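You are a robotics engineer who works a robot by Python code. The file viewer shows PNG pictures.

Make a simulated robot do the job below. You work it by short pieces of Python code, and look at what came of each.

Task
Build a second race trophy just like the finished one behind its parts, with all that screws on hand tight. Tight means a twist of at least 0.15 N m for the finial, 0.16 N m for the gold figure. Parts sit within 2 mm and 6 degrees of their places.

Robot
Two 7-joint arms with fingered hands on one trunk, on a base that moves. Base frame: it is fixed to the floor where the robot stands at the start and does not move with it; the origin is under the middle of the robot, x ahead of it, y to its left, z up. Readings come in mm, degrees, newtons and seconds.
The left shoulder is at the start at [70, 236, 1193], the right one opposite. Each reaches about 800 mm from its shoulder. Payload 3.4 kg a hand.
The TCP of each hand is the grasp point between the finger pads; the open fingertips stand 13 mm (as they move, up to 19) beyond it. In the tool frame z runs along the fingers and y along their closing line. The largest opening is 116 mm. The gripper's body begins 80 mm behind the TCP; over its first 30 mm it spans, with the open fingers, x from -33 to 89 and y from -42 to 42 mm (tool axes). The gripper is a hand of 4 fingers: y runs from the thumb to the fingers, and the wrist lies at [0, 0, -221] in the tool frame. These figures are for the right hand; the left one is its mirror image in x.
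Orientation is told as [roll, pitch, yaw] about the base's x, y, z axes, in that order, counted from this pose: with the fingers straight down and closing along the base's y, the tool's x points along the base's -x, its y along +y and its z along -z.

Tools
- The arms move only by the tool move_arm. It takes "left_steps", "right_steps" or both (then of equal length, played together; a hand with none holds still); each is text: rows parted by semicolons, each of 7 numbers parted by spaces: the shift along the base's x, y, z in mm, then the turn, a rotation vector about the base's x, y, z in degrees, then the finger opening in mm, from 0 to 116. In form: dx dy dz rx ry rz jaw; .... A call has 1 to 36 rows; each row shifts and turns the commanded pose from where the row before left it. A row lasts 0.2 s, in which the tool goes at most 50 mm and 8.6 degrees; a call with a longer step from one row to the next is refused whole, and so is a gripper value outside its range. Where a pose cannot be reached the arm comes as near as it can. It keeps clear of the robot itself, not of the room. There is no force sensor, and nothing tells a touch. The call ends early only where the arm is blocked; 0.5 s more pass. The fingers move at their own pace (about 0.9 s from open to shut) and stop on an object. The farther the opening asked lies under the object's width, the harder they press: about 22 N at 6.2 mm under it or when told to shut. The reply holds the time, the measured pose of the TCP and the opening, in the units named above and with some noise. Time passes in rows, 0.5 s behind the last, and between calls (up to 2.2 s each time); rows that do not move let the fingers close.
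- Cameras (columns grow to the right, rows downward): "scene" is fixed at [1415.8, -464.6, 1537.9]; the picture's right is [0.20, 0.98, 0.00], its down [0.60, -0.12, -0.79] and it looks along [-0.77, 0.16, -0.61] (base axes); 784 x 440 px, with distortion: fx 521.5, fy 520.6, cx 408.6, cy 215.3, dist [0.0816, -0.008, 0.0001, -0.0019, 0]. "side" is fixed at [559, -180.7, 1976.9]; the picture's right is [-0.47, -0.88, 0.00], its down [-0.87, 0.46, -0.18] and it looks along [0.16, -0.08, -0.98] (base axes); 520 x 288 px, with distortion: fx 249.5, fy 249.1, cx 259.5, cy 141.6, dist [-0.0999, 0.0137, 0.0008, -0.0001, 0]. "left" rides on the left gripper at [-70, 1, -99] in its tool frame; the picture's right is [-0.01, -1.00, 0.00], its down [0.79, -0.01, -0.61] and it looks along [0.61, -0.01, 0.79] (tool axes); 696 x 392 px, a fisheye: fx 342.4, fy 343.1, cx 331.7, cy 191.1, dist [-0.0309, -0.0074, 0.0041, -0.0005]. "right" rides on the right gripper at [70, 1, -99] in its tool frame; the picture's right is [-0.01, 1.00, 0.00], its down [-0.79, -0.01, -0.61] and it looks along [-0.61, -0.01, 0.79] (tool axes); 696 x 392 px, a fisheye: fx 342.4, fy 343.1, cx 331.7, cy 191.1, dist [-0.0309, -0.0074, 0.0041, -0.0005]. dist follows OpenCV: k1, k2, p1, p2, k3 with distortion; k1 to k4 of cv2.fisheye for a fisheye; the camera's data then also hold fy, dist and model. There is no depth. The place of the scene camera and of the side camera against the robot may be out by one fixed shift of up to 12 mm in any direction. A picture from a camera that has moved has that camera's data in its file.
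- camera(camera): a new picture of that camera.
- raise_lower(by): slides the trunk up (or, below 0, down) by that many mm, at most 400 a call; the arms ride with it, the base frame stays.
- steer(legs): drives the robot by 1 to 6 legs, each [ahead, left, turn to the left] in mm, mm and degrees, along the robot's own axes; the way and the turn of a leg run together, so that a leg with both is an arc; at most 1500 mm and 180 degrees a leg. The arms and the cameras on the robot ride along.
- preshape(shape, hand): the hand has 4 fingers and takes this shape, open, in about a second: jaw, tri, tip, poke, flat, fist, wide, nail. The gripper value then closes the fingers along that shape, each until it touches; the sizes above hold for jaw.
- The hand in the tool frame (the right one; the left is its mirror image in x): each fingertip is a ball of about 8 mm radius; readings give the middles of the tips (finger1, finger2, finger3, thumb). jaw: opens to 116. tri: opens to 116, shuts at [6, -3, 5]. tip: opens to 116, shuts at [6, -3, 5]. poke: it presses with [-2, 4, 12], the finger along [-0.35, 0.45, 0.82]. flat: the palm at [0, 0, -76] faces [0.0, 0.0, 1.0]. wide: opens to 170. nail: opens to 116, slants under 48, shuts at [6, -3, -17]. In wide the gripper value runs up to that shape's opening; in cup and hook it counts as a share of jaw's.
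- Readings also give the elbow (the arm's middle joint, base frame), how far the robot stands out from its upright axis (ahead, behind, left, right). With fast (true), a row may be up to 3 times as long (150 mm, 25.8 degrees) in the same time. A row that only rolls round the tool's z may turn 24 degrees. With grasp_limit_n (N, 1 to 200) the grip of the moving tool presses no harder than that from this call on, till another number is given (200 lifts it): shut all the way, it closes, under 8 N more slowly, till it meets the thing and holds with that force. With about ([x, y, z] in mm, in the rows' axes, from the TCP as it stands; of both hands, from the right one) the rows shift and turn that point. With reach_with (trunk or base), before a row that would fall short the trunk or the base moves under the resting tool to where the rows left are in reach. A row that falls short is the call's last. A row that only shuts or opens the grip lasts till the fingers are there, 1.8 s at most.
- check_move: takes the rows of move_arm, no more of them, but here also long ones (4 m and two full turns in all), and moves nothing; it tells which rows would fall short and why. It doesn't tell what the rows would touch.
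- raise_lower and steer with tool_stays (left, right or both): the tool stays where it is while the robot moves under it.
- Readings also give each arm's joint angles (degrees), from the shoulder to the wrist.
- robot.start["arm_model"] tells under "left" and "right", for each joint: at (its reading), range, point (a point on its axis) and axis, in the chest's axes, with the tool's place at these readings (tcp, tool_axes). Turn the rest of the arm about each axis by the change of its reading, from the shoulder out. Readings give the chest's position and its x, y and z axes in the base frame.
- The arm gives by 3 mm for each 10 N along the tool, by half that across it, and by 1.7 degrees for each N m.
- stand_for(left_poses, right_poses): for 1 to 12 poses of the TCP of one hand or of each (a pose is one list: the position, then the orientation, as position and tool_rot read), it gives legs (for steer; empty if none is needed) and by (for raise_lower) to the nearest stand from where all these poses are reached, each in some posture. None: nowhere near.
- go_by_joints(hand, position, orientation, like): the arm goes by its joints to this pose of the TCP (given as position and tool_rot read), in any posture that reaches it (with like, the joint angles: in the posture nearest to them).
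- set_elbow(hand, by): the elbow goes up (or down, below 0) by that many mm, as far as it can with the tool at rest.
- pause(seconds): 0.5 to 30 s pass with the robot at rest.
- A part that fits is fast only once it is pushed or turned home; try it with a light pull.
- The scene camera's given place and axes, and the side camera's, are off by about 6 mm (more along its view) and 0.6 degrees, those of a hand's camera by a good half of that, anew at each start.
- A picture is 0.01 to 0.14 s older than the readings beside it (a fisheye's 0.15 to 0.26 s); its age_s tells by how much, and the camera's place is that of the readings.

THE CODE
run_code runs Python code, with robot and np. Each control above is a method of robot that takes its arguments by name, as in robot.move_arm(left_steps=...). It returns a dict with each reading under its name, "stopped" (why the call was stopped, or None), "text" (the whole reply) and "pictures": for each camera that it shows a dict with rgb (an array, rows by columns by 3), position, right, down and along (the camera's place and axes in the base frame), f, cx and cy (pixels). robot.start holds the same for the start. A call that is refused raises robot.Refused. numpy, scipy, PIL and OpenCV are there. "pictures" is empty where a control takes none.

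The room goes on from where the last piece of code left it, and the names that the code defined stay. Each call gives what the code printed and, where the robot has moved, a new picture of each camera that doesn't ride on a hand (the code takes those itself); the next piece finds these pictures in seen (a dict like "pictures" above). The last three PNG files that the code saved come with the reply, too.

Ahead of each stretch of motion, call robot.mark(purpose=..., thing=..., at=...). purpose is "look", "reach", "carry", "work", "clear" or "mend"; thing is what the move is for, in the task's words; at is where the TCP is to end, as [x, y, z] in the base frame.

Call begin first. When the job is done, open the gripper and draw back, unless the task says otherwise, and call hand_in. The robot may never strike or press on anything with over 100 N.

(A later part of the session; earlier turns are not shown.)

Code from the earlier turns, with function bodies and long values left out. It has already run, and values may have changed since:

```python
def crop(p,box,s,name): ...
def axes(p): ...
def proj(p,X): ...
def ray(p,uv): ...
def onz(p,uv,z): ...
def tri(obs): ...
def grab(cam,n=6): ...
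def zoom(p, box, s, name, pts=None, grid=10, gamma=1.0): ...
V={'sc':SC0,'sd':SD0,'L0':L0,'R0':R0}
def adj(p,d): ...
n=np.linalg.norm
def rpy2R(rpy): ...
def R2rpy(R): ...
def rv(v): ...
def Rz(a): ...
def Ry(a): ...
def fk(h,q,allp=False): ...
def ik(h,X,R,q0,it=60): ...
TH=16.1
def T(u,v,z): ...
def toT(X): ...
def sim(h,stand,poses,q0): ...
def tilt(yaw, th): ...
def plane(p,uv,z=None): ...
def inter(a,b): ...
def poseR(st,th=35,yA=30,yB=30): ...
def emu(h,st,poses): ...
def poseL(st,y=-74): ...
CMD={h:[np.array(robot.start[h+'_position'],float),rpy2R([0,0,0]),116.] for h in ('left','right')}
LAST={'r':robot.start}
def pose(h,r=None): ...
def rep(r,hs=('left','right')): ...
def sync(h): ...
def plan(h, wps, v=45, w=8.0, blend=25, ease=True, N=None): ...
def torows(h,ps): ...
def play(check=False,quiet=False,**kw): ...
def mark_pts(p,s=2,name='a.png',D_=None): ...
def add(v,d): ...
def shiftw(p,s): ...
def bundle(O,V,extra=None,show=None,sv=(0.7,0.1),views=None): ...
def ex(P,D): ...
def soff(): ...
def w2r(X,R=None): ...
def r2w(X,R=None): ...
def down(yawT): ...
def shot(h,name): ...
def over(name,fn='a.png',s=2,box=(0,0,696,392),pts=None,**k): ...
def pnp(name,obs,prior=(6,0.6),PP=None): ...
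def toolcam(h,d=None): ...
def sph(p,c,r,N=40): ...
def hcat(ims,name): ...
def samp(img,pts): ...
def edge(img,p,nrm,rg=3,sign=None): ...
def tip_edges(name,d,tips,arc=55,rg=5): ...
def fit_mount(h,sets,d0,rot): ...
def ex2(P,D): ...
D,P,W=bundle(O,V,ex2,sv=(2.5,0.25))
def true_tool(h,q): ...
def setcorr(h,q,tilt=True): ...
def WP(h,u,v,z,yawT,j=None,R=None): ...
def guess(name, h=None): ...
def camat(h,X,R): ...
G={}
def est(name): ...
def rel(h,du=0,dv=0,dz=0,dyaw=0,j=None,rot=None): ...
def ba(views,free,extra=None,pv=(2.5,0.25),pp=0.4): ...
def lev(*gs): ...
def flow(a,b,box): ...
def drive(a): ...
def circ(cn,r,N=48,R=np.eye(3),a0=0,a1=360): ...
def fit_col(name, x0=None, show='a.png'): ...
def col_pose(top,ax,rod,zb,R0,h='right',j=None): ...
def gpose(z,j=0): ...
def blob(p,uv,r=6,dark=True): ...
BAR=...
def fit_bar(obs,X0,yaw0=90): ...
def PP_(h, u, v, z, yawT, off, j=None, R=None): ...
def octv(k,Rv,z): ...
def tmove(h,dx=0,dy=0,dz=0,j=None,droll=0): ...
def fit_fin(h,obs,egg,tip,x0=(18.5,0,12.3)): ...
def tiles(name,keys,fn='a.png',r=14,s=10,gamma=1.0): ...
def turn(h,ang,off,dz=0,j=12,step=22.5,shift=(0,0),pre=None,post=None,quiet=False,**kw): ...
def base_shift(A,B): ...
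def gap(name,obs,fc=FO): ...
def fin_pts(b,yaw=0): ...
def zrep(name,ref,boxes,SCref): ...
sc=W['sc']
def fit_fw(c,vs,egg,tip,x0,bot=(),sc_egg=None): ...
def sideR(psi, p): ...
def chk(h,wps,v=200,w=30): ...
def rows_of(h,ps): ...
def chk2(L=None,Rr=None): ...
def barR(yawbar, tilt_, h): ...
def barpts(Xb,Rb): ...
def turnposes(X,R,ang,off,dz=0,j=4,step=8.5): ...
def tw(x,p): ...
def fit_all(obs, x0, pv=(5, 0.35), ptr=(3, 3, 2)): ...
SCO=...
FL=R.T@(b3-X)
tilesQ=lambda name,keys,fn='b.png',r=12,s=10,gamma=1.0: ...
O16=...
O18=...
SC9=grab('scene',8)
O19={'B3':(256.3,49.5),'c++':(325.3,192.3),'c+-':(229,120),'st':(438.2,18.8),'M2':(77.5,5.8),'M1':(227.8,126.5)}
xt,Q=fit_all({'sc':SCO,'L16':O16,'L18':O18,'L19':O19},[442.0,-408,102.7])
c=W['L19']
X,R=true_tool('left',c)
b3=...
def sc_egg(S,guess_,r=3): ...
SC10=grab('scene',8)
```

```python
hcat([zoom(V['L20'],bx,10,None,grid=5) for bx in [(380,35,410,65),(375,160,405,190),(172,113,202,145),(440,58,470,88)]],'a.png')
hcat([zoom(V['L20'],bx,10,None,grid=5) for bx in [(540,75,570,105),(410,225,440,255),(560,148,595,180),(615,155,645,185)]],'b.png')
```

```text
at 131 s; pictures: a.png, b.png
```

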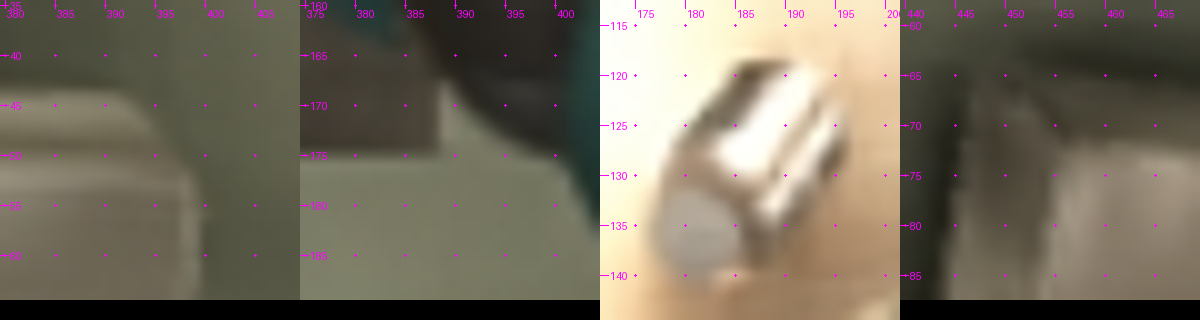

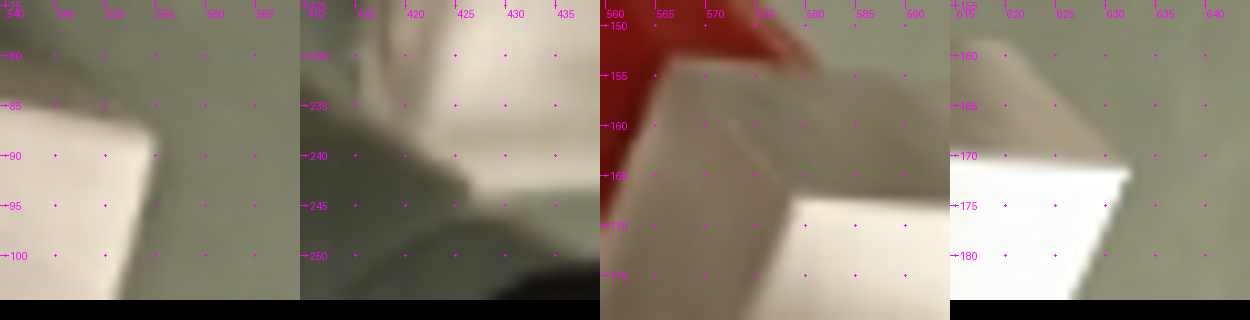

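```python
BAR['b++']=(80,26,-14)
O20={'c++':(399,52.5),'b++':(391.5,43.3),'c+-':(388.6,175.2),'st':(181.3,135.8),'M1':(455,71.5),'M4':(555.3,88),'Mt1':(578.8,167.3),'Mt4':(632.7,171.5)}
xt,Q=fit_all({'sc':SCO,'L16':O16,'L18':O18,'L19':O19,'L20':O20},[442.0,-408,102.7])
c=W['L20']; X,R=true_tool('left',c)
b3,Rf3=fit_fw(c,[(339,106.3),(310.3,106.3),(293.5,123.5),(357.7,122.3),(358,146.5),(294.7,147)],(326,153.7),(326,170),[431,-353,961],bot=[(311.7,92.5),(338.7,92.3),(296.5,108.5),(356,108)])
print('in tool',R.T@(b3-X),'cmd-true',toT(CMD['left'][0]-X))
```

```text
trophy [ 442.68 -408.2   102.48] bar off [ 0.63  1.45 -0.85] rodA [ 431.4  -354.12  968.  ] rodB [ 453.76 -461.44  968.  ] stud [ 443.32 -406.75  967.3 ]
sc {'B1': [1.9, -0.0], 'B4': [-0.5, 0.7], 'B3': [0.1, 0.5], 'c--': [-0.8, 0.6], 'c-+': [0.5, 0.8], 'c+-': [-0.2, 0.2], 'c++': [1.3, -0.8], 'rAt': [-0.2, 0.3]}
L16 {'B2': [0.2, -0.0], 'B4': [-0.5, 0.7], 'c++': [-0.9, 0.3], 'c+-': [-0.1, 0.6], 'hF': [1.0, -0.3], 'rAt': [-0.0, -0.5], 'scr': [-0.3, -0.0], 'scr2': [-0.1, -0.0], 'h1': [1.0, -0.5], 'h2': [0.5, 0.0], 'h3': [-0.4, -0.2], 'h4': [-0.1, 0.2]}
L18 {'B2': [0.1, 0.1], 'B4': [0.2, -0.3], 'c++': [-1.3, -1.2], 'c+-': [0.1, 2.1], 'st': [0.9, -0.1], 'scr': [-0.4, 0.2], 'scr2': [0.1, 0.0]}
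L19 {'B3': [0.2, 0.3], 'c++': [0.4, -0.0], 'c+-': [-0.9, -1.5], 'st': [0.0, 0.7], 'M2': [-0.6, 0.3], 'M1': [0.8, -0.2]}
L20 {'c++': [-0.4, -0.9], 'b++': [0.3, 0.2], 'c+-': [0.4, -0.2], 'st': [-0.2, 0.5], 'M1': [0.5, 1.0], 'M4': [0.2, -0.9], 'Mt1': [-0.5, 0.1], 'Mt4': [-0.3, 0.1]}
L16 d [ 0.62  0.09 -0.04] TCP [ 420.06 -369.84 1007.91] [ 0.42  0.09 55.21]
L18 d [0.59 0.04 0.  ] TCP [ 421.27 -369.93  974.26] [-0.11 -0.22 54.58]
L19 d [0.35 0.48 0.2 ] TCP [ 416.41 -344.48  973.08] [ -0.5   -0.91 -34.63]
L20 d [ 0.92 -0.23  0.64] TCP [ 449.17 -350.03  971.73] [   0.03   -0.73 -169.07]
finial [ 430.9  -353.76  961.87   11.77   -0.11    1.43] rms 0.9794183092436815
in tool [-18.52   0.19  10.1 ] cmd-true [-1.32  2.63 -1.75]
at 131 s; pictures: none, as the robot has not moved
```

```python
def rows_about(h,rows,off,quiet=False,**kw):
    X,R,_=CMD[h]; ab=R@np.array(off,float)
    r=robot.move_arm(**{h+'_steps':';'.join(' '.join(f'{a:.3f}' for a in row) for row in rows)},about=[float(a) for a in ab],**kw)
    tot=np.sum(rows,0); R2=Rz(tot[5])@R; CMD[h]=[X+ab+tot[:3]-R2@np.array(off,float),R2,rows[-1][6]]
    LAST['r']=r
    if not quiet or r['stopped']: rep(r,[h]); print(r[h+'_fingertips'])
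    return r
def windback(h,ang,off,dz,shift=(0,0),lift=3.0,jo=33,je=30,step=15):
    N=int(np.ceil(ang/step))+1; w=np.ones(N); w[0]=w[-1]=0.5; w/=w.sum()
    rows=[(0,0,1.0,0,0,0,jo-6),(0,0,lift-1+max(dz,0)*0.5,0,0,0,jo),(0,0,0,0,0,0,jo)]
    d=T(shift[0],shift[1],0)
    for i,a in enumerate(w):
        z=(dz-lift-max(dz,0)*0.5)/3 if i>=N-3 else 0
        rows.append((d[0]*a,d[1]*a,z,0,0,ang*a,jo if i<N-3 else je))
    return rows_about(h,rows,off,fast=True)
robot.mark(purpose='work',thing='finial',at=[float(a) for a in CMD['left'][0]])
ty=toT(down(55)[:,1])[:2]
r=windback('left',225,FL,dz=2.7,shift=0.7*ty)
shot('left','L21'); G['L21']=guess('L21')
over('L21','a.png',pts=list(Q.values())[:17]+[P[k] for k in ('scr','scr2')])
hcat([zoom(V[k],(285,80,365,185),8,None,grid=5,gamma=0.6) for k in ('L18','L21')],'b.png')
tilesQ('L21',['B2','B3','B4','c++','c+-','st','scr','scr2'],'c.png');
```

```text
t 134.9 stopped None
left T [ 420.41 -370.62  971.7 ] rot [-0.1, -0.6, 70.3] open 29.0 q [96.7, -1.6, -94.8, 100.1, -84.8, 84.5, 65.6] | meas-cmd [ 0.98 -4.53 -0.98] [ 0.22  0.18 -0.08]
[[-19.4, 23.1, 4.4], [19.0, 22.8, 5.2], [18.5, -22.0, 4.0], [-19.4, -23.0, 5.1]]
L21 cam in tool [-71.     0.23 -99.56] axes [[-0.0094, -1.0, 0.0003], [0.7959, -0.0077, -0.6054], [0.6054, -0.0054, 0.7959]]
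at 135 s; pictures: scene, side, a.png, b.png, c.png
```

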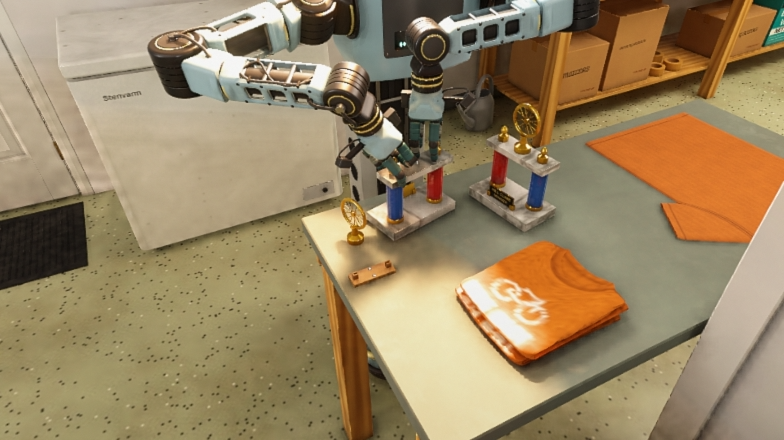

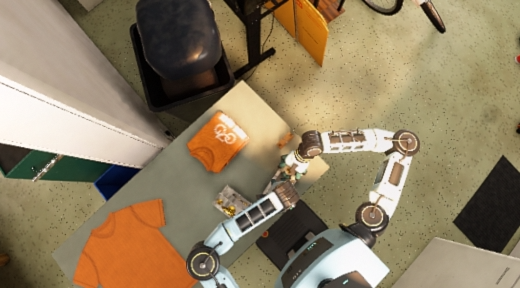

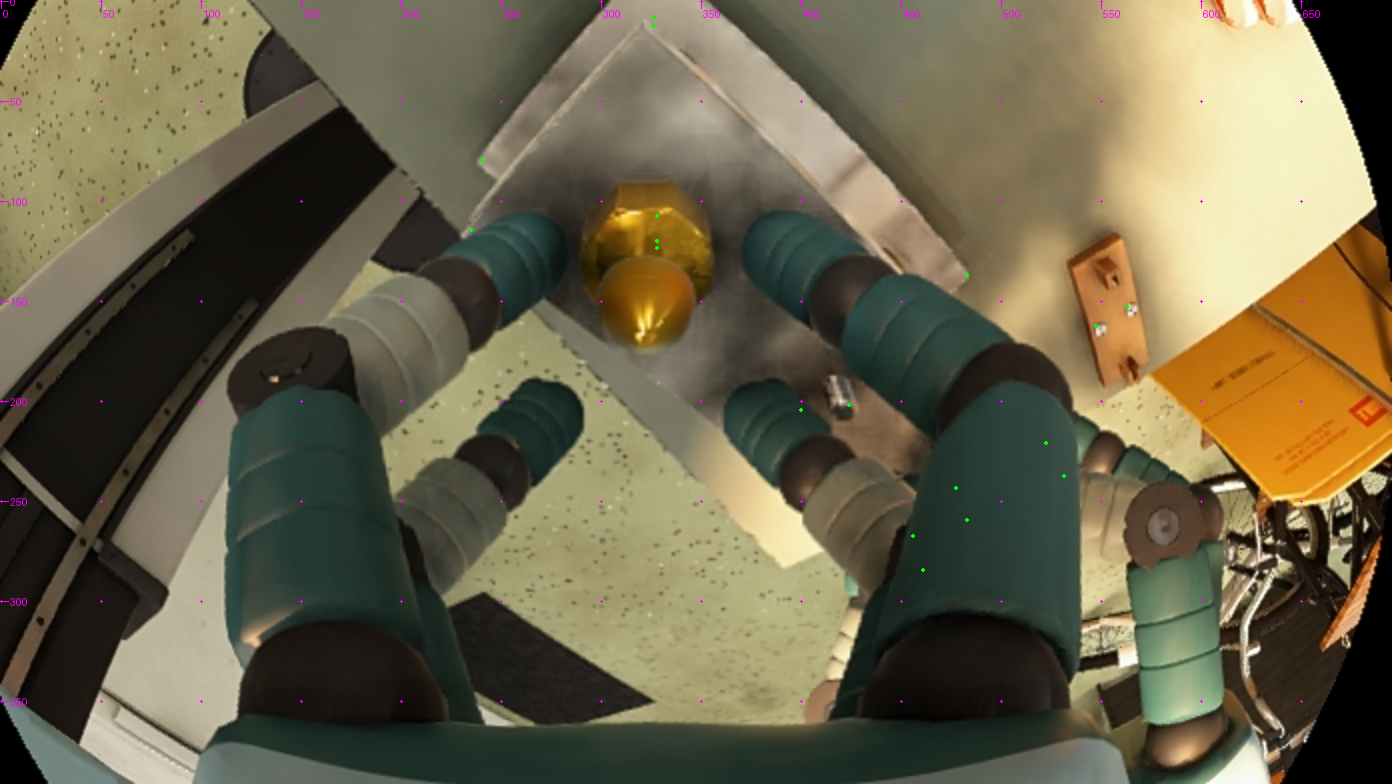

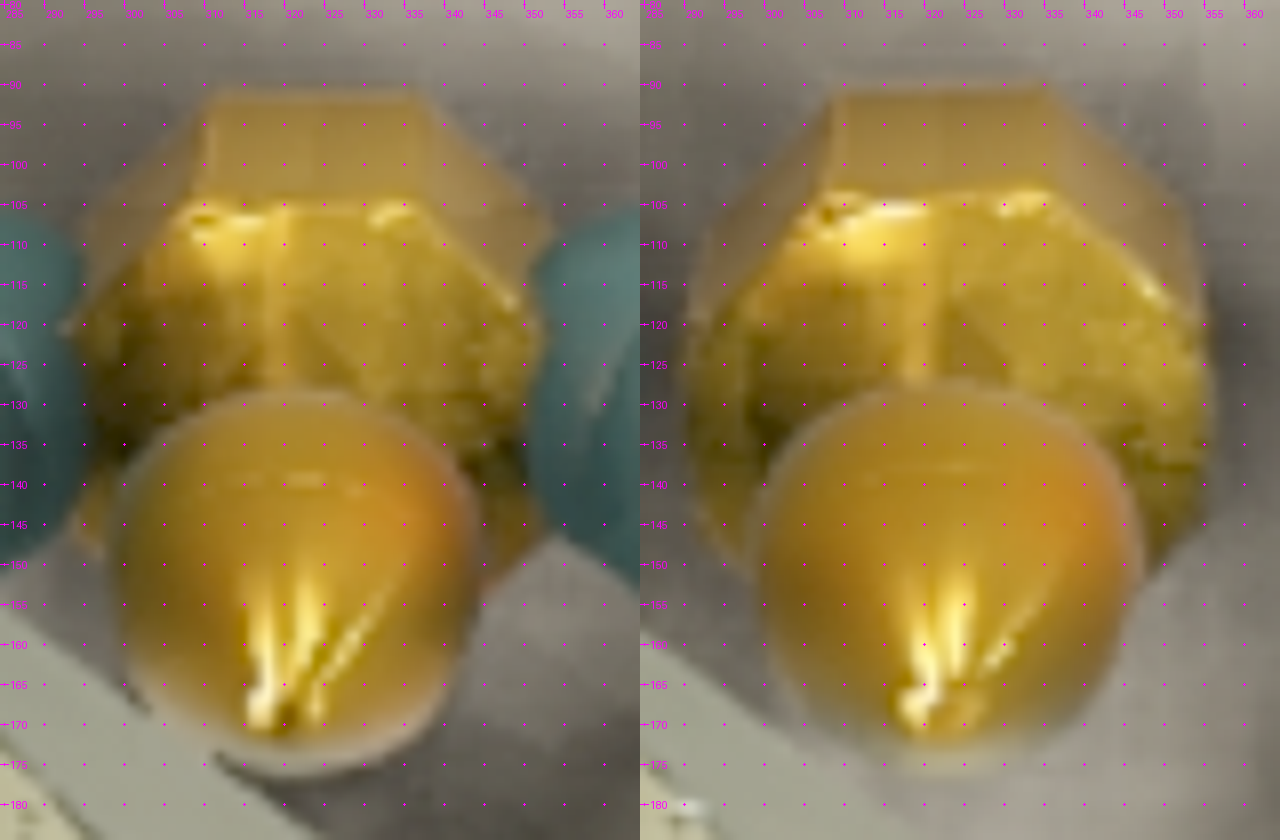

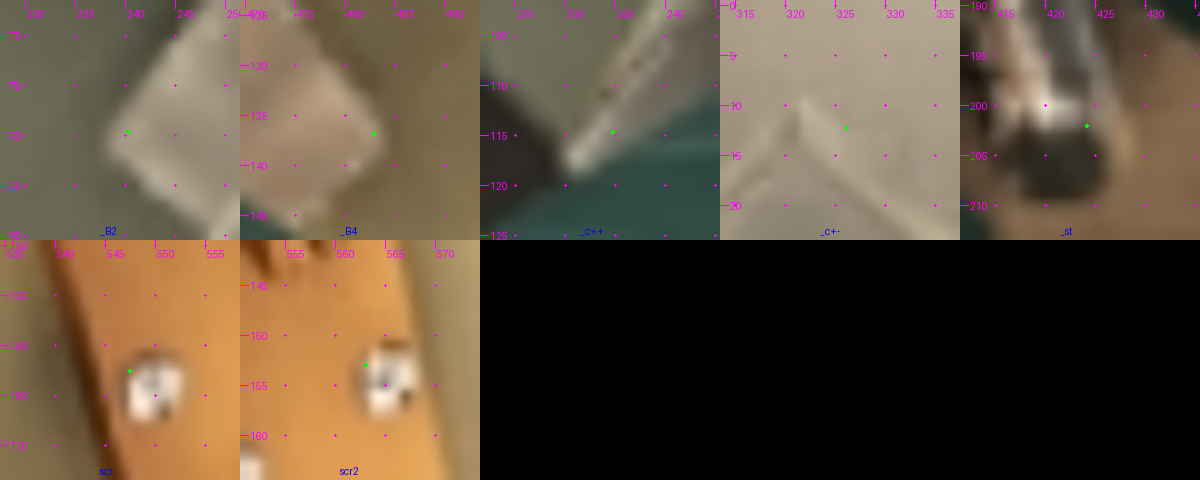

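```python
O21={'B2':(237.7,81.3),'B4':(484.5,138.7),'c++':(229.3,118.3),'c+-':(321.7,10.3),'st':(421.8,204.8),'scr':(549.9,164.1),'scr2':(565.3,154.5)}
xt,Q=fit_all({'sc':SCO,'L16':O16,'L18':O18,'L19':O19,'L20':O20,'L21':O21},[442.5,-408.2,102.5])
c=W['L21']; X,R=true_tool('left',c)
b3,Rf3=fit_fw(c,[(336,102.8),(307.5,103.5),(290,121),(355.5,119)],(323,151.6),(322,168),[431,-353,961],bot=[(308.7,90.8),(335.3,90),(292.8,106.5),(352.7,105)])
print('in tool',R.T@(b3-X),'cmd-true',toT(CMD['left'][0]-X),'rod in tool',R.T@(Q['rAt']-X))
hcat([zoom(V['L21'],(280,80,365,185),8,None,grid=5,gamma=0.6,pts=proj(c,[T(*toT(Q['rAt'])[:2],z)+Rz(TH+11)@octv(k,11.45,t) for k in range(8) for t in (0,11.56)]+list(sph(c,T(*toT(Q['rAt'])[:2],z+23.35),7.1,16)))) for z in (961.5,959.5)],'a.png')
```

```text
trophy [ 442.71 -408.2   102.46] bar off [ 0.72  1.5  -0.82] rodA [ 431.43 -354.11  968.  ] rodB [ 453.77 -461.44  968.  ] stud [ 443.43 -406.7   967.3 ]
sc {'B1': [1.9, -0.0], 'B4': [-0.5, 0.7], 'B3': [0.1, 0.5], 'c--': [-0.7, 0.6], 'c-+': [0.6, 0.8], 'c+-': [-0.2, 0.2], 'c++': [1.4, -0.8], 'rAt': [-0.2, 0.3]}
L16 {'B2': [0.2, -0.0], 'B4': [-0.5, 0.7], 'c++': [-0.8, 0.2], 'c+-': [-0.1, 0.6], 'hF': [1.0, -0.4], 'rAt': [-0.1, -0.4], 'scr': [-0.3, -0.1], 'scr2': [-0.0, -0.0], 'h1': [1.0, -0.5], 'h2': [0.5, 0.0], 'h3': [-0.4, -0.2], 'h4': [-0.1, 0.2]}
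L18 {'B2': [0.1, 0.1], 'B4': [0.2, -0.3], 'c++': [-1.3, -1.1], 'c+-': [0.0, 2.1], 'st': [1.0, -0.2], 'scr': [-0.4, 0.2], 'scr2': [0.1, 0.0]}
L19 {'B3': [0.2, 0.3], 'c++': [0.4, -0.0], 'c+-': [-0.9, -1.5], 'st': [0.0, 0.7], 'M2': [-0.6, 0.2], 'M1': [0.8, -0.1]}
L20 {'c++': [-0.3, -0.8], 'b++': [0.4, 0.2], 'c+-': [0.4, -0.2], 'st': [-0.2, 0.3], 'M1': [0.5, 0.9], 'M4': [0.2, -0.9], 'Mt1': [-0.6, 0.1], 'Mt4': [-0.4, 0.2]}
L21 {'B2': [0.5, -0.1], 'B4': [-0.4, -0.3], 'c++': [-0.2, -1.7], 'c+-': [-0.5, 0.7], 'st': [1.6, 0.7], 'scr': [-0.4, 0.1], 'scr2': [-0.0, -0.1]}
L16 d [0.12 0.04 0.02] TCP [ 420.14 -369.79 1007.94] [ 0.43  0.1  55.2 ]
L18 d [ 0.15  0.07 -0.03] TCP [ 421.37 -369.87  974.26] [-0.1  -0.2  54.57]
L19 d [0.13 0.17 0.06] TCP [ 416.51 -344.43  973.11] [ -0.54  -0.93 -34.59]
L20 d [ 0.09 -0.02 -0.05] TCP [ 449.29 -349.97  971.71] [   0.03   -0.71 -169.  ]
L21 d [ 1.05 -2.37 -2.89] TCP [ 420.64 -370.9   970.49] [ 0.09 -0.48 54.48]
finial [ 431.08 -354.14  960.71   10.81    1.41   -0.61] rms 0.815611388249293
in tool [-19.62   1.23   9.95] cmd-true [-1.22  4.81  2.19] rod in tool [-19.91   0.96   2.66]
at 135 s; pictures: a.png
```

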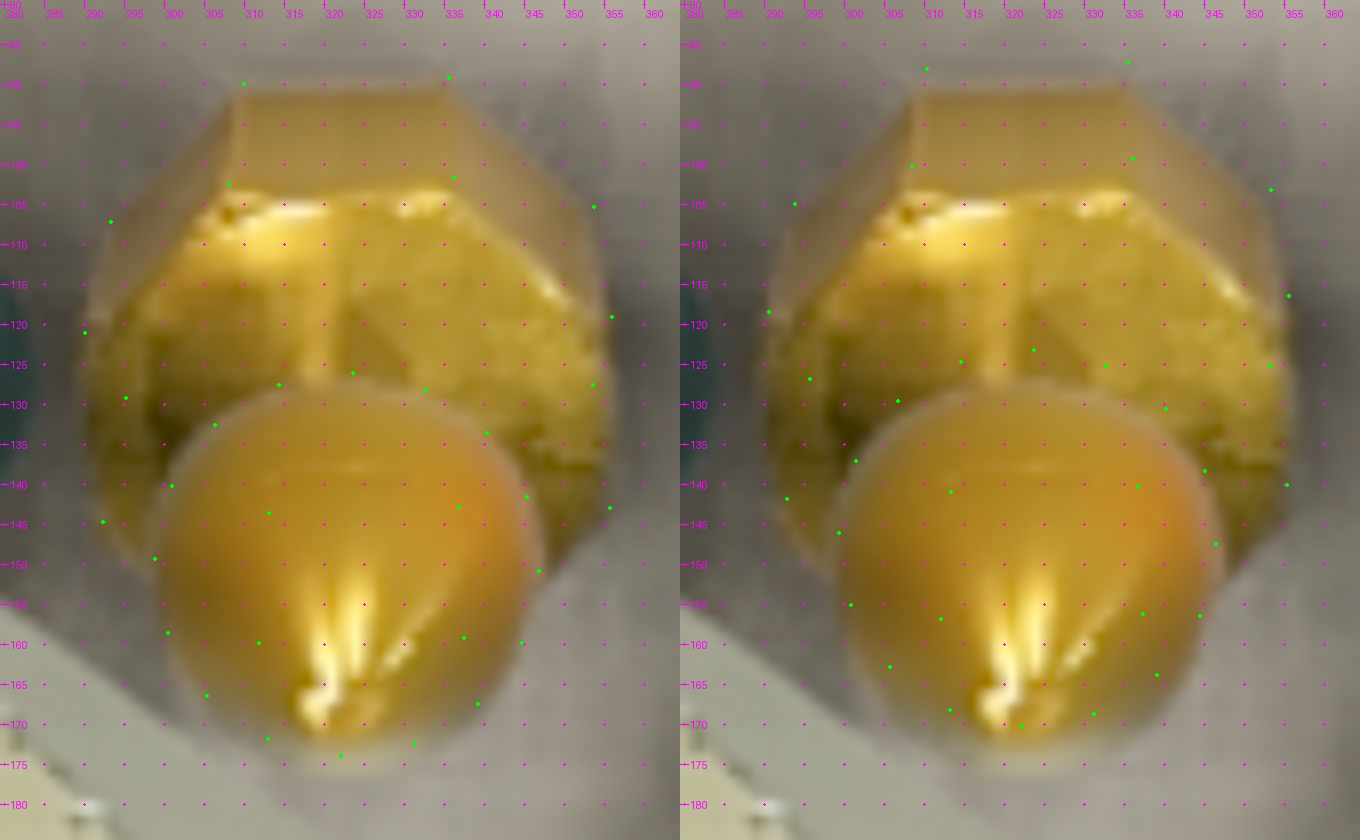

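```python
FL2=np.array([-18.8,0.2,12.0])
def stroke(h,ang,off,pre_tool=(0,0),pre_z=0,dz0=-3,dz1=-1,j=4,jo=29,step=8.5,close=True,wait=2):
    R=CMD[h][1]; d=R@np.array([pre_tool[0],pre_tool[1],0])
    rows=[]
    if close:
        if n(d)>0.05 or abs(pre_z)>0.05: rows.append((d[0],d[1],pre_z,0,0,0,jo-3))
        rows+=[(0,0,0,0,0,0,j)]*(1+wait)
    N=int(np.ceil(abs(ang)/step-1e-6)); k=min(5,N)
    for i in range(N): rows.append((0,0,(dz0/k if i<k else 0)+dz1/N,0,0,ang/N,j))
    return rows_about(h,rows,off)
r=stroke('left',-90,FL2,pre_tool=(-0.9,0.9),pre_z=2.2,dz0=-3,dz1=-0.6)
shot('left','L22'); G['L22']=guess('L22')
hcat([zoom(V[k],(215,0,460,200),3,None,grid=20,gamma=0.7) for k in ('L19','L22')],'a.png')
hcat([zoom(V[k],(285,80,365,185),8,None,grid=5,gamma=0.6) for k in ('L19','L22')],'b.png')
SC11=grab('scene',8); hcat([zoom(s,(415,125,455,165),15,None,grid=5) for s in (SC9,SC11)],'c.png')
print('scene finial',flow(SC9,SC11,(432,137,440,157)),'egg',flow(SC9,SC11,(432,136,440,145)),'bar',flow(SC9,SC11,(440,156,456,168)),'base',flow(SC9,SC11,(446,194,458,212)))
```

```text
t 138.7 stopped None
left T [ 416.31 -342.27  970.5 ] rot [0.0, -0.8, -19.7] open 20.0 q [94.7, 5.1, -93.5, 107.9, -87.4, 85.1, -23.0] | meas-cmd [ 1.58 -3.78 -0.78] [ 0.21 -0.44 -0.07]
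[[-18.5, 15.1, 3.0], [19.3, 5.4, 0.4], [19.1, -5.5, -0.1], [-19.0, -16.1, 3.8]]
L22 cam in tool [-69.19   0.49 -98.74] axes [[-0.0076, -1.0, -0.0026], [0.7957, -0.0045, -0.6057], [0.6056, -0.0066, 0.7957]]
scene finial [-0.12  0.3 ] egg [-0.19  0.4 ] bar [0.11 0.05] base [0.32 0.29]
at 139 s; pictures: scene, side, a.png, b.png, c.png
```

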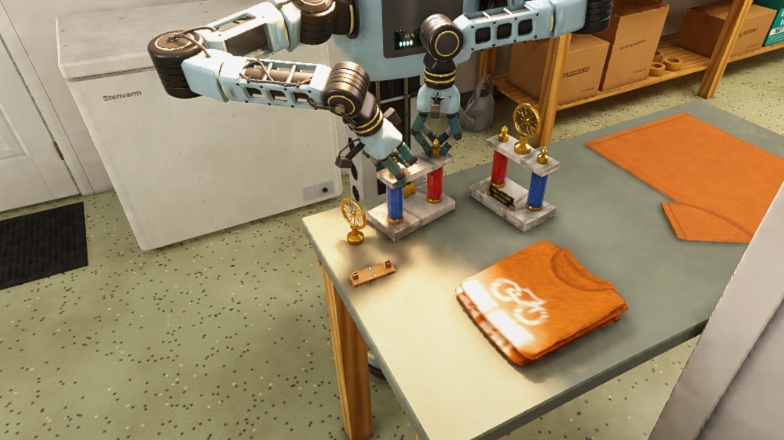

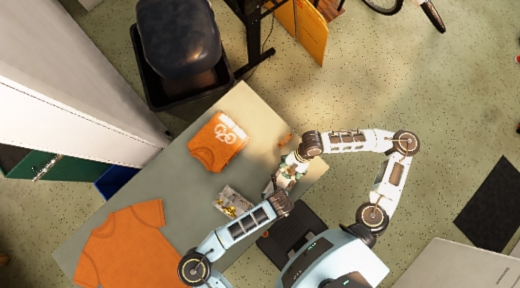

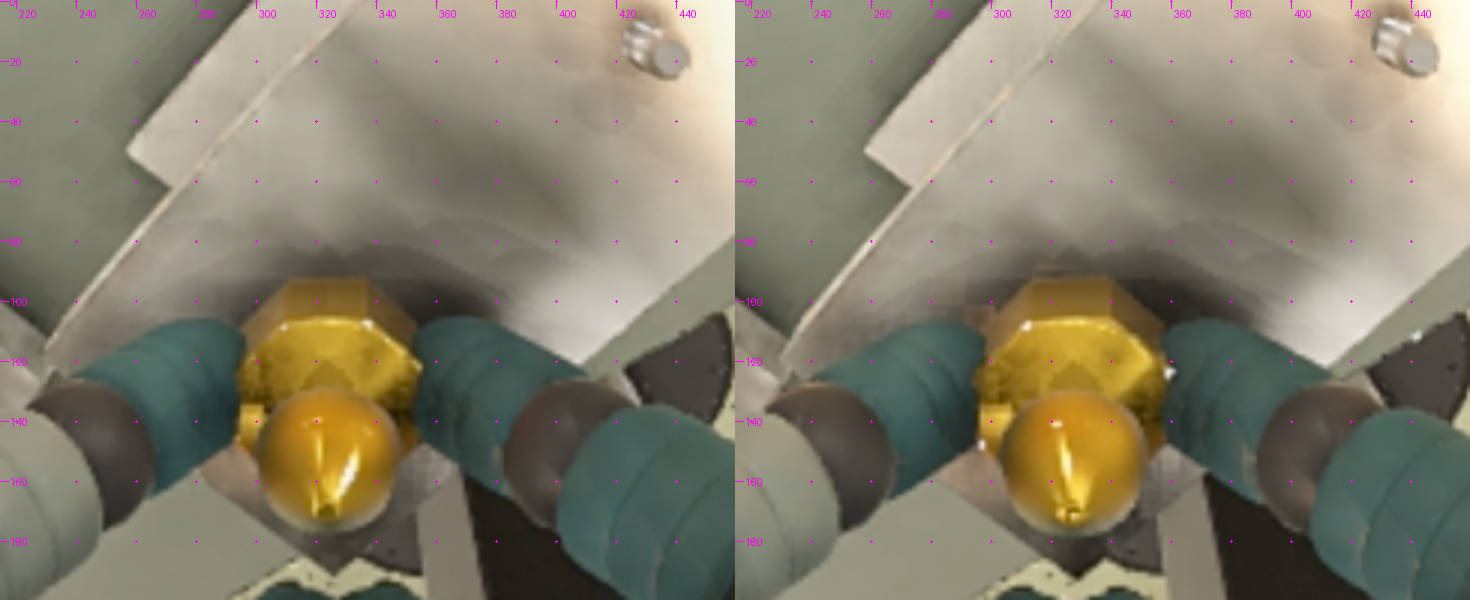

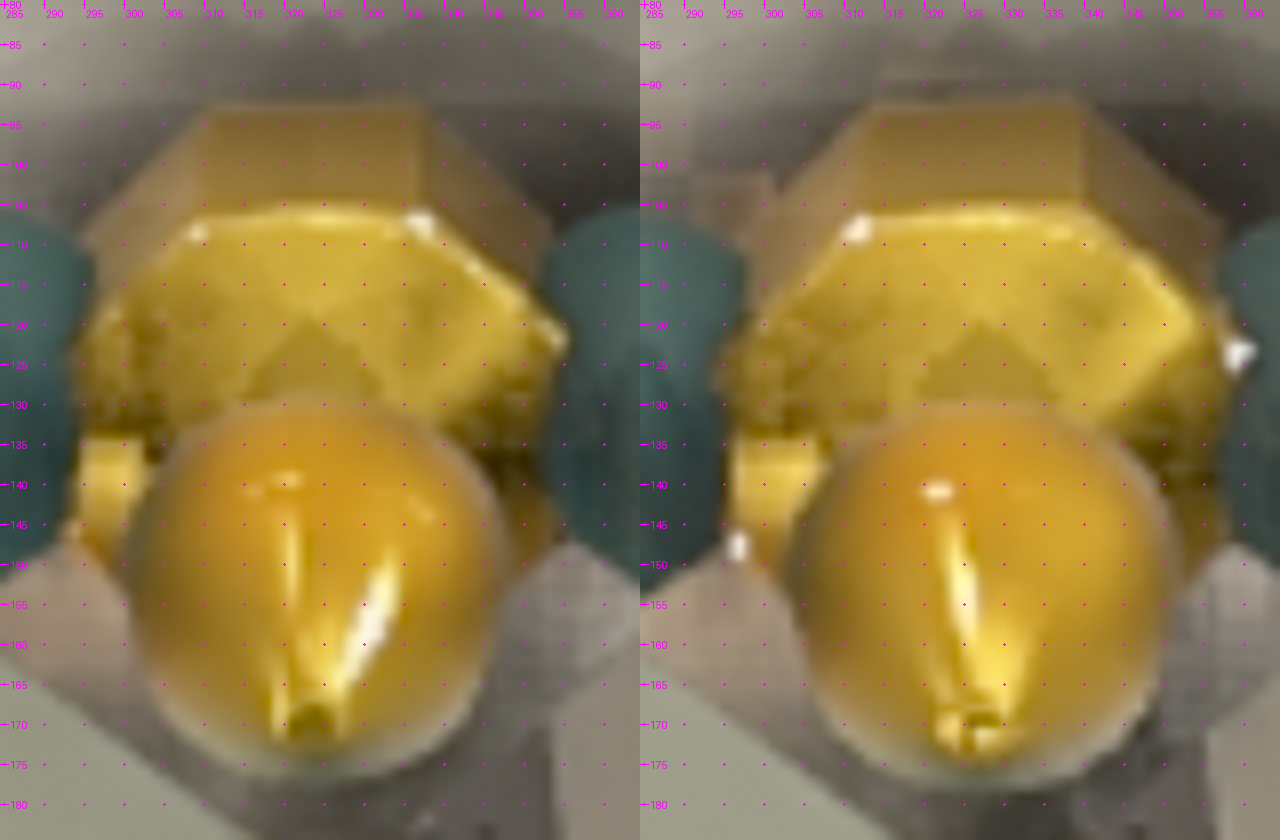

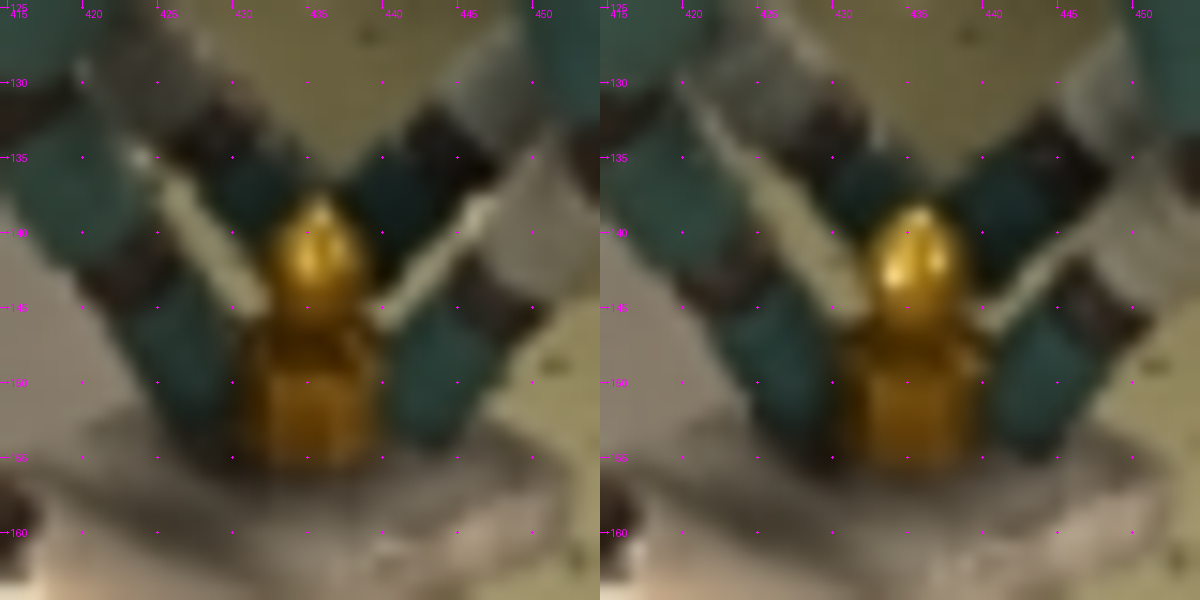

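```python
r=rows_about('left',[(0,0,2,0,0,0,4),(0,0,2,0,0,0,4)],FL2)
shot('left','L23'); G['L23']=guess('L23')
hcat([zoom(V[k],(215,0,460,200),3,None,grid=20,gamma=0.7) for k in ('L22','L23')],'a.png')
SC12=grab('scene',8); hcat([zoom(s,(415,125,455,165),15,None,grid=5) for s in (SC11,SC12)],'c.png')
print('scene finial',flow(SC11,SC12,(432,137,440,157)),'egg',flow(SC11,SC12,(432,136,440,145)),'bar',flow(SC11,SC12,(440,156,456,168)),'base',flow(SC11,SC12,(446,194,458,212)),'hand',flow(SC11,SC12,(415,100,460,125)))
print('hand cam: finial',flow(V['L22'],V['L23'],(305,88,350,175)),'stud',flow(V['L22'],V['L23'],(425,3,452,30)),'B3',flow(V['L22'],V['L23'],(250,40,270,60)))
```

```text
t 139.7 stopped None
left T [ 415.   -341.06  971.6 ] rot [-0.1, -0.6, -19.5] open 20.0 q [94.8, 4.9, -93.4, 107.6, -86.9, 85.4, -22.9] | meas-cmd [ 0.26 -2.57 -3.68] [ 0.18 -0.22  0.12]
[[-18.5, 15.1, 3.0], [19.3, 5.4, 0.4], [19.1, -5.5, -0.1], [-19.0, -16.1, 3.8]]
L23 cam in tool [-72.02   0.99 -98.55] axes [[-0.007, -1.0, 0.0007], [0.7945, -0.006, -0.6072], [0.6072, -0.0037, 0.7945]]
scene finial [0.07 0.02] egg [0.12 0.  ] bar [ 0.03 -0.02] base [-0. -0.] hand [ 0.   -0.21]
hand cam: finial [-0.24 -0.81] stud [-0.54  0.02] B3 [ 0.75 -1.05]
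at 140 s; pictures: scene, side, a.png, c.png
```

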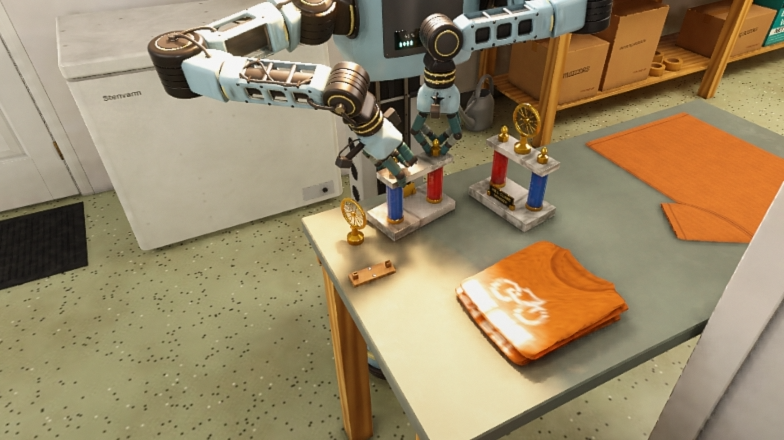

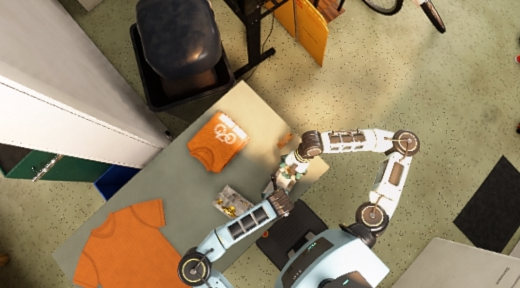

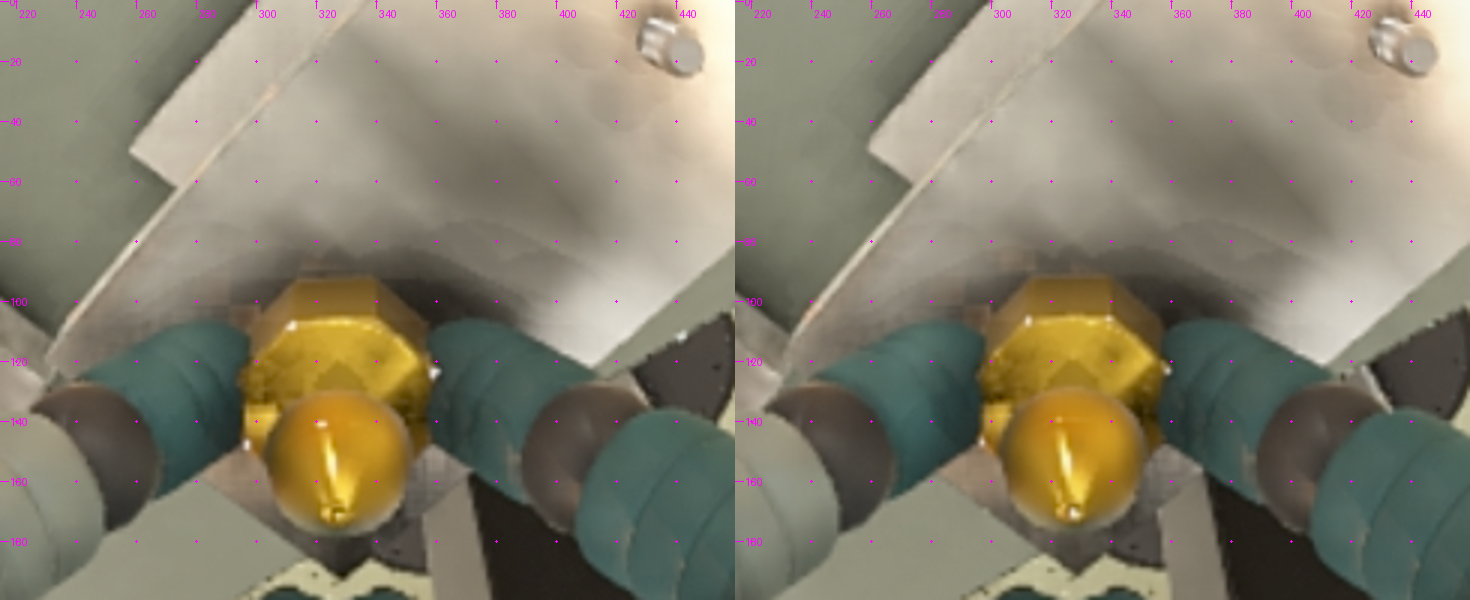

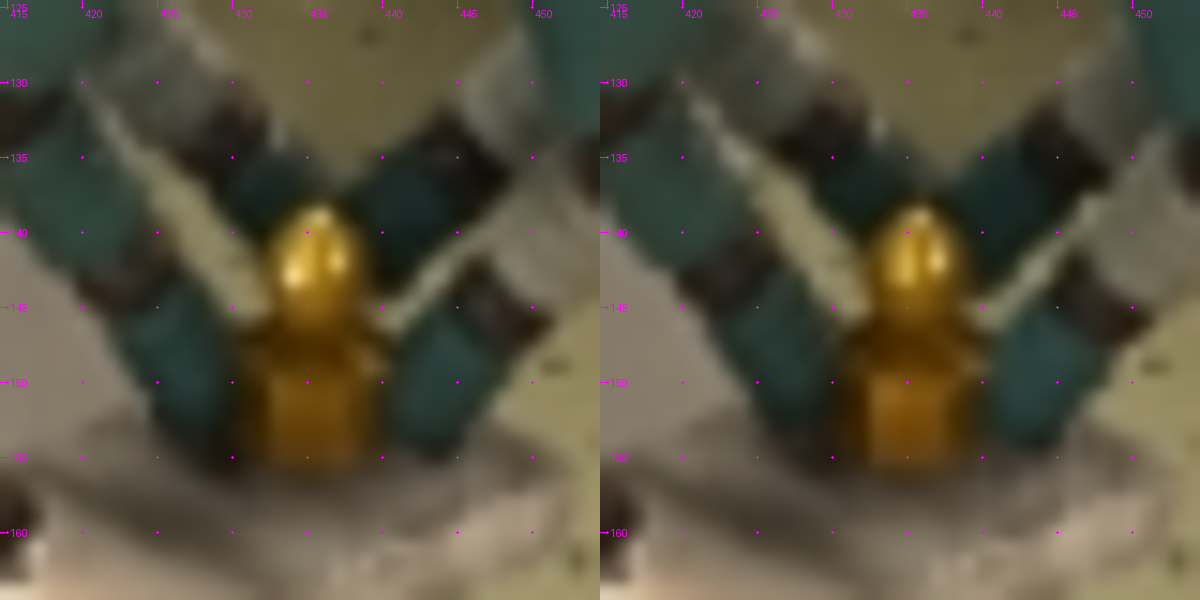

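```python
LAST['r']=LAST['r']; shot('right','R48'); G['R48']=guess('R48')
over('R48','a.png',pts=[])
zoom(V['R48'],(290,235,380,325),11,'b.png',grid=5,gamma=0.7)
```

```text
R48 cam in tool [ 69.46  -1.08 -99.24] axes [[-0.0065, 1.0, 0.0002], [-0.7954, -0.0051, -0.606], [-0.606, -0.0041, 0.7954]]
Traceback (most recent call last):
  File "code131", line 2, in <module>
    over('R48','a.png',pts=[])
    ~~~~^^^^^^^^^^^^^^^^^^^^^^
  File "code15", line 22, in over
    return zoom(V[name],box,s,fn,pts=proj(q,list(P.values()) if pts is None else pts),grid=k.pop('grid',50),**k)
                                     ~~~~^^^^^^^^^^^^^^^^^^^^^^^^^^^^^^^^^^^^^^^^^^^^
  File "code2", line 9, in proj
    X=np.atleast_2d(np.array(X,float)); c=(X-p['position'])@axes(p).T
                                           ~^~~~~~~~~~~~~~
ValueError: operands could not be broadcast together with shapes (1,0) (3,)
at 140 s; pictures: none, as the robot has not moved
```

```python
zoom(V['R48'],(0,0,696,392),2,'a.png',grid=50)
zoom(V['R48'],(290,235,380,325),11,'b.png',grid=5,gamma=0.7)
```

```text
at 140 s; pictures: a.png, b.png
```

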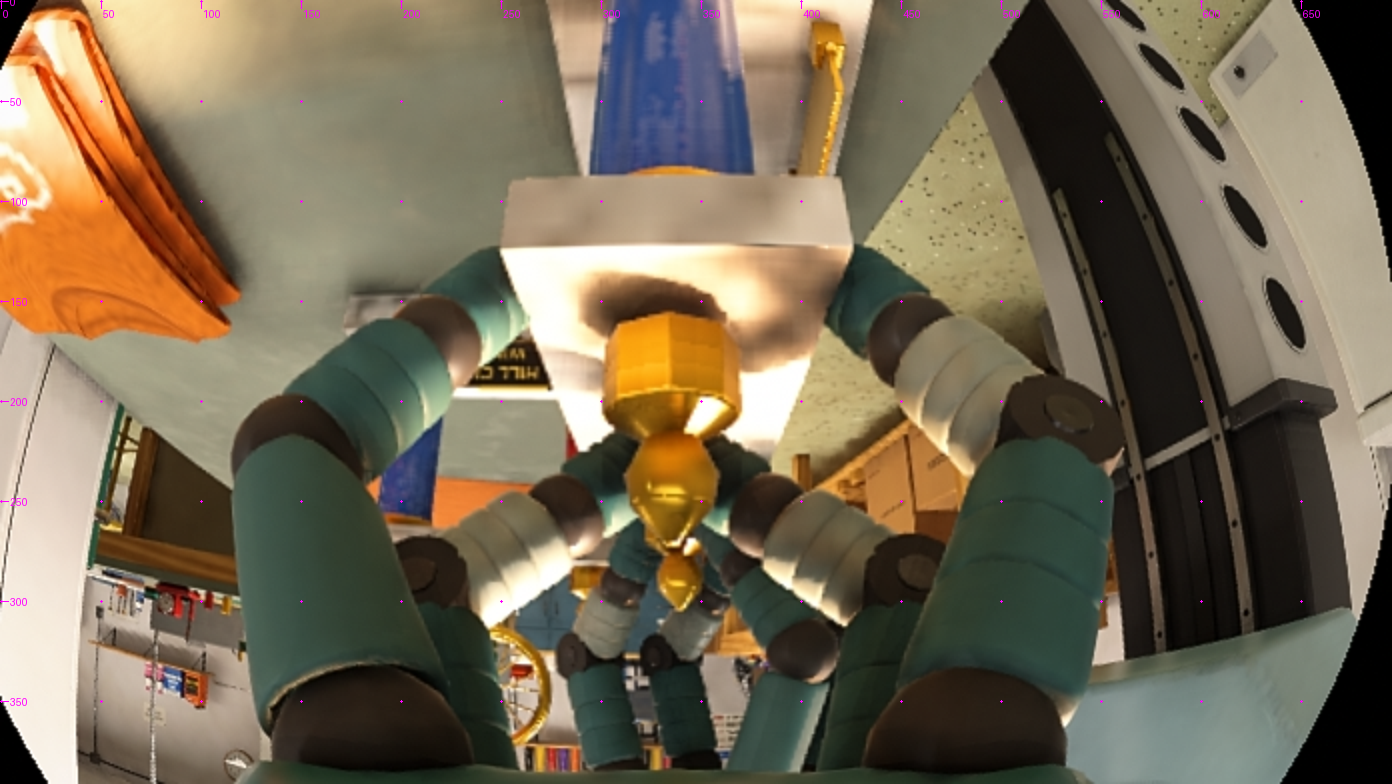

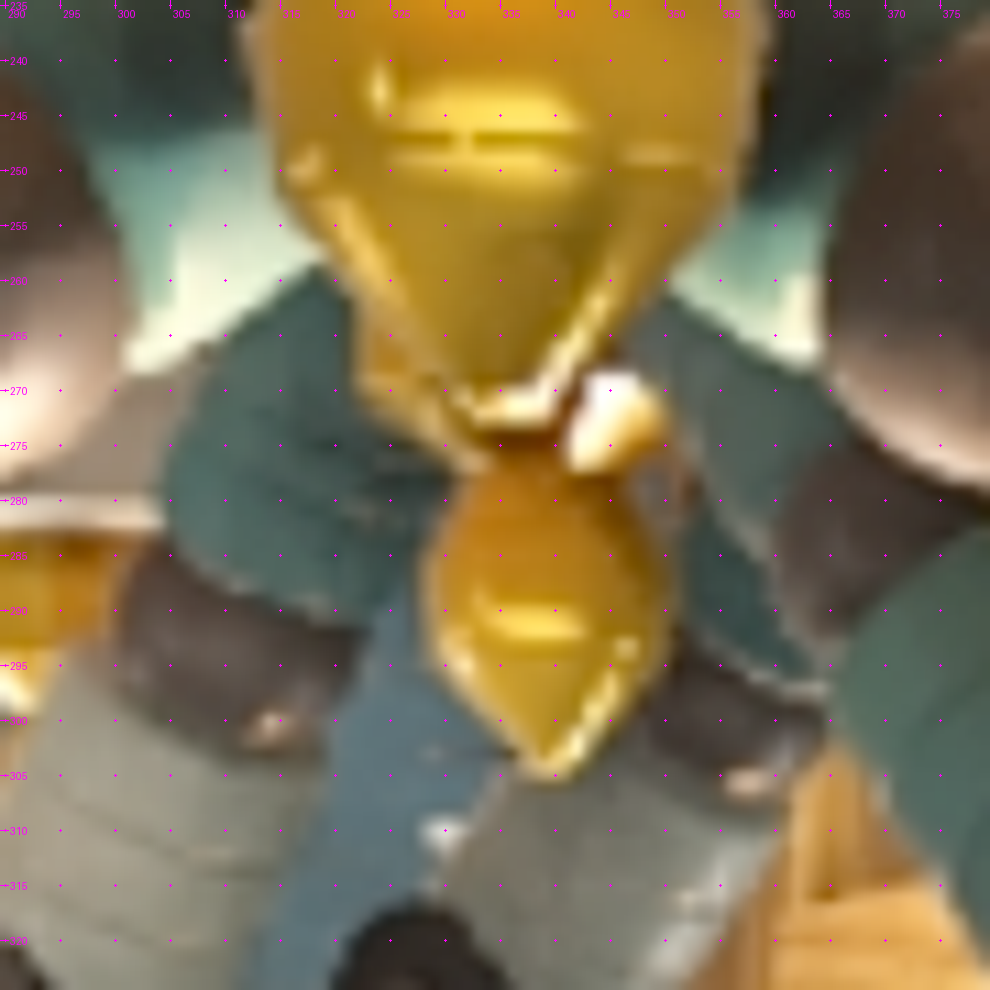

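```python
hcat([zoom(V['R47'],(280,262,330,325),12,None,grid=5),zoom(V['R47'],(240,80,270,130),12,None,grid=5),zoom(V['R47'],(405,80,435,130),12,None,grid=5)],'a.png')
hcat([zoom(V['R47'],(165,140,200,175),12,None,grid=5),zoom(V['R45'],(325,262,375,325),12,None,grid=5)],'b.png')
print(flow(V['R47'],V['R48'],(245,85,270,128)),flow(V['R47'],V['R48'],(410,85,430,128)),flow(V['R47'],V['R48'],(225,165,275,200)),flow(V['R47'],V['R48'],(540,200,660,300)))
```

```text
[0.09 0.04] [-0.13  0.37] [ 0.13 -1.39] [ 1.49 -1.28]
at 140 s; pictures: a.png, b.png
```

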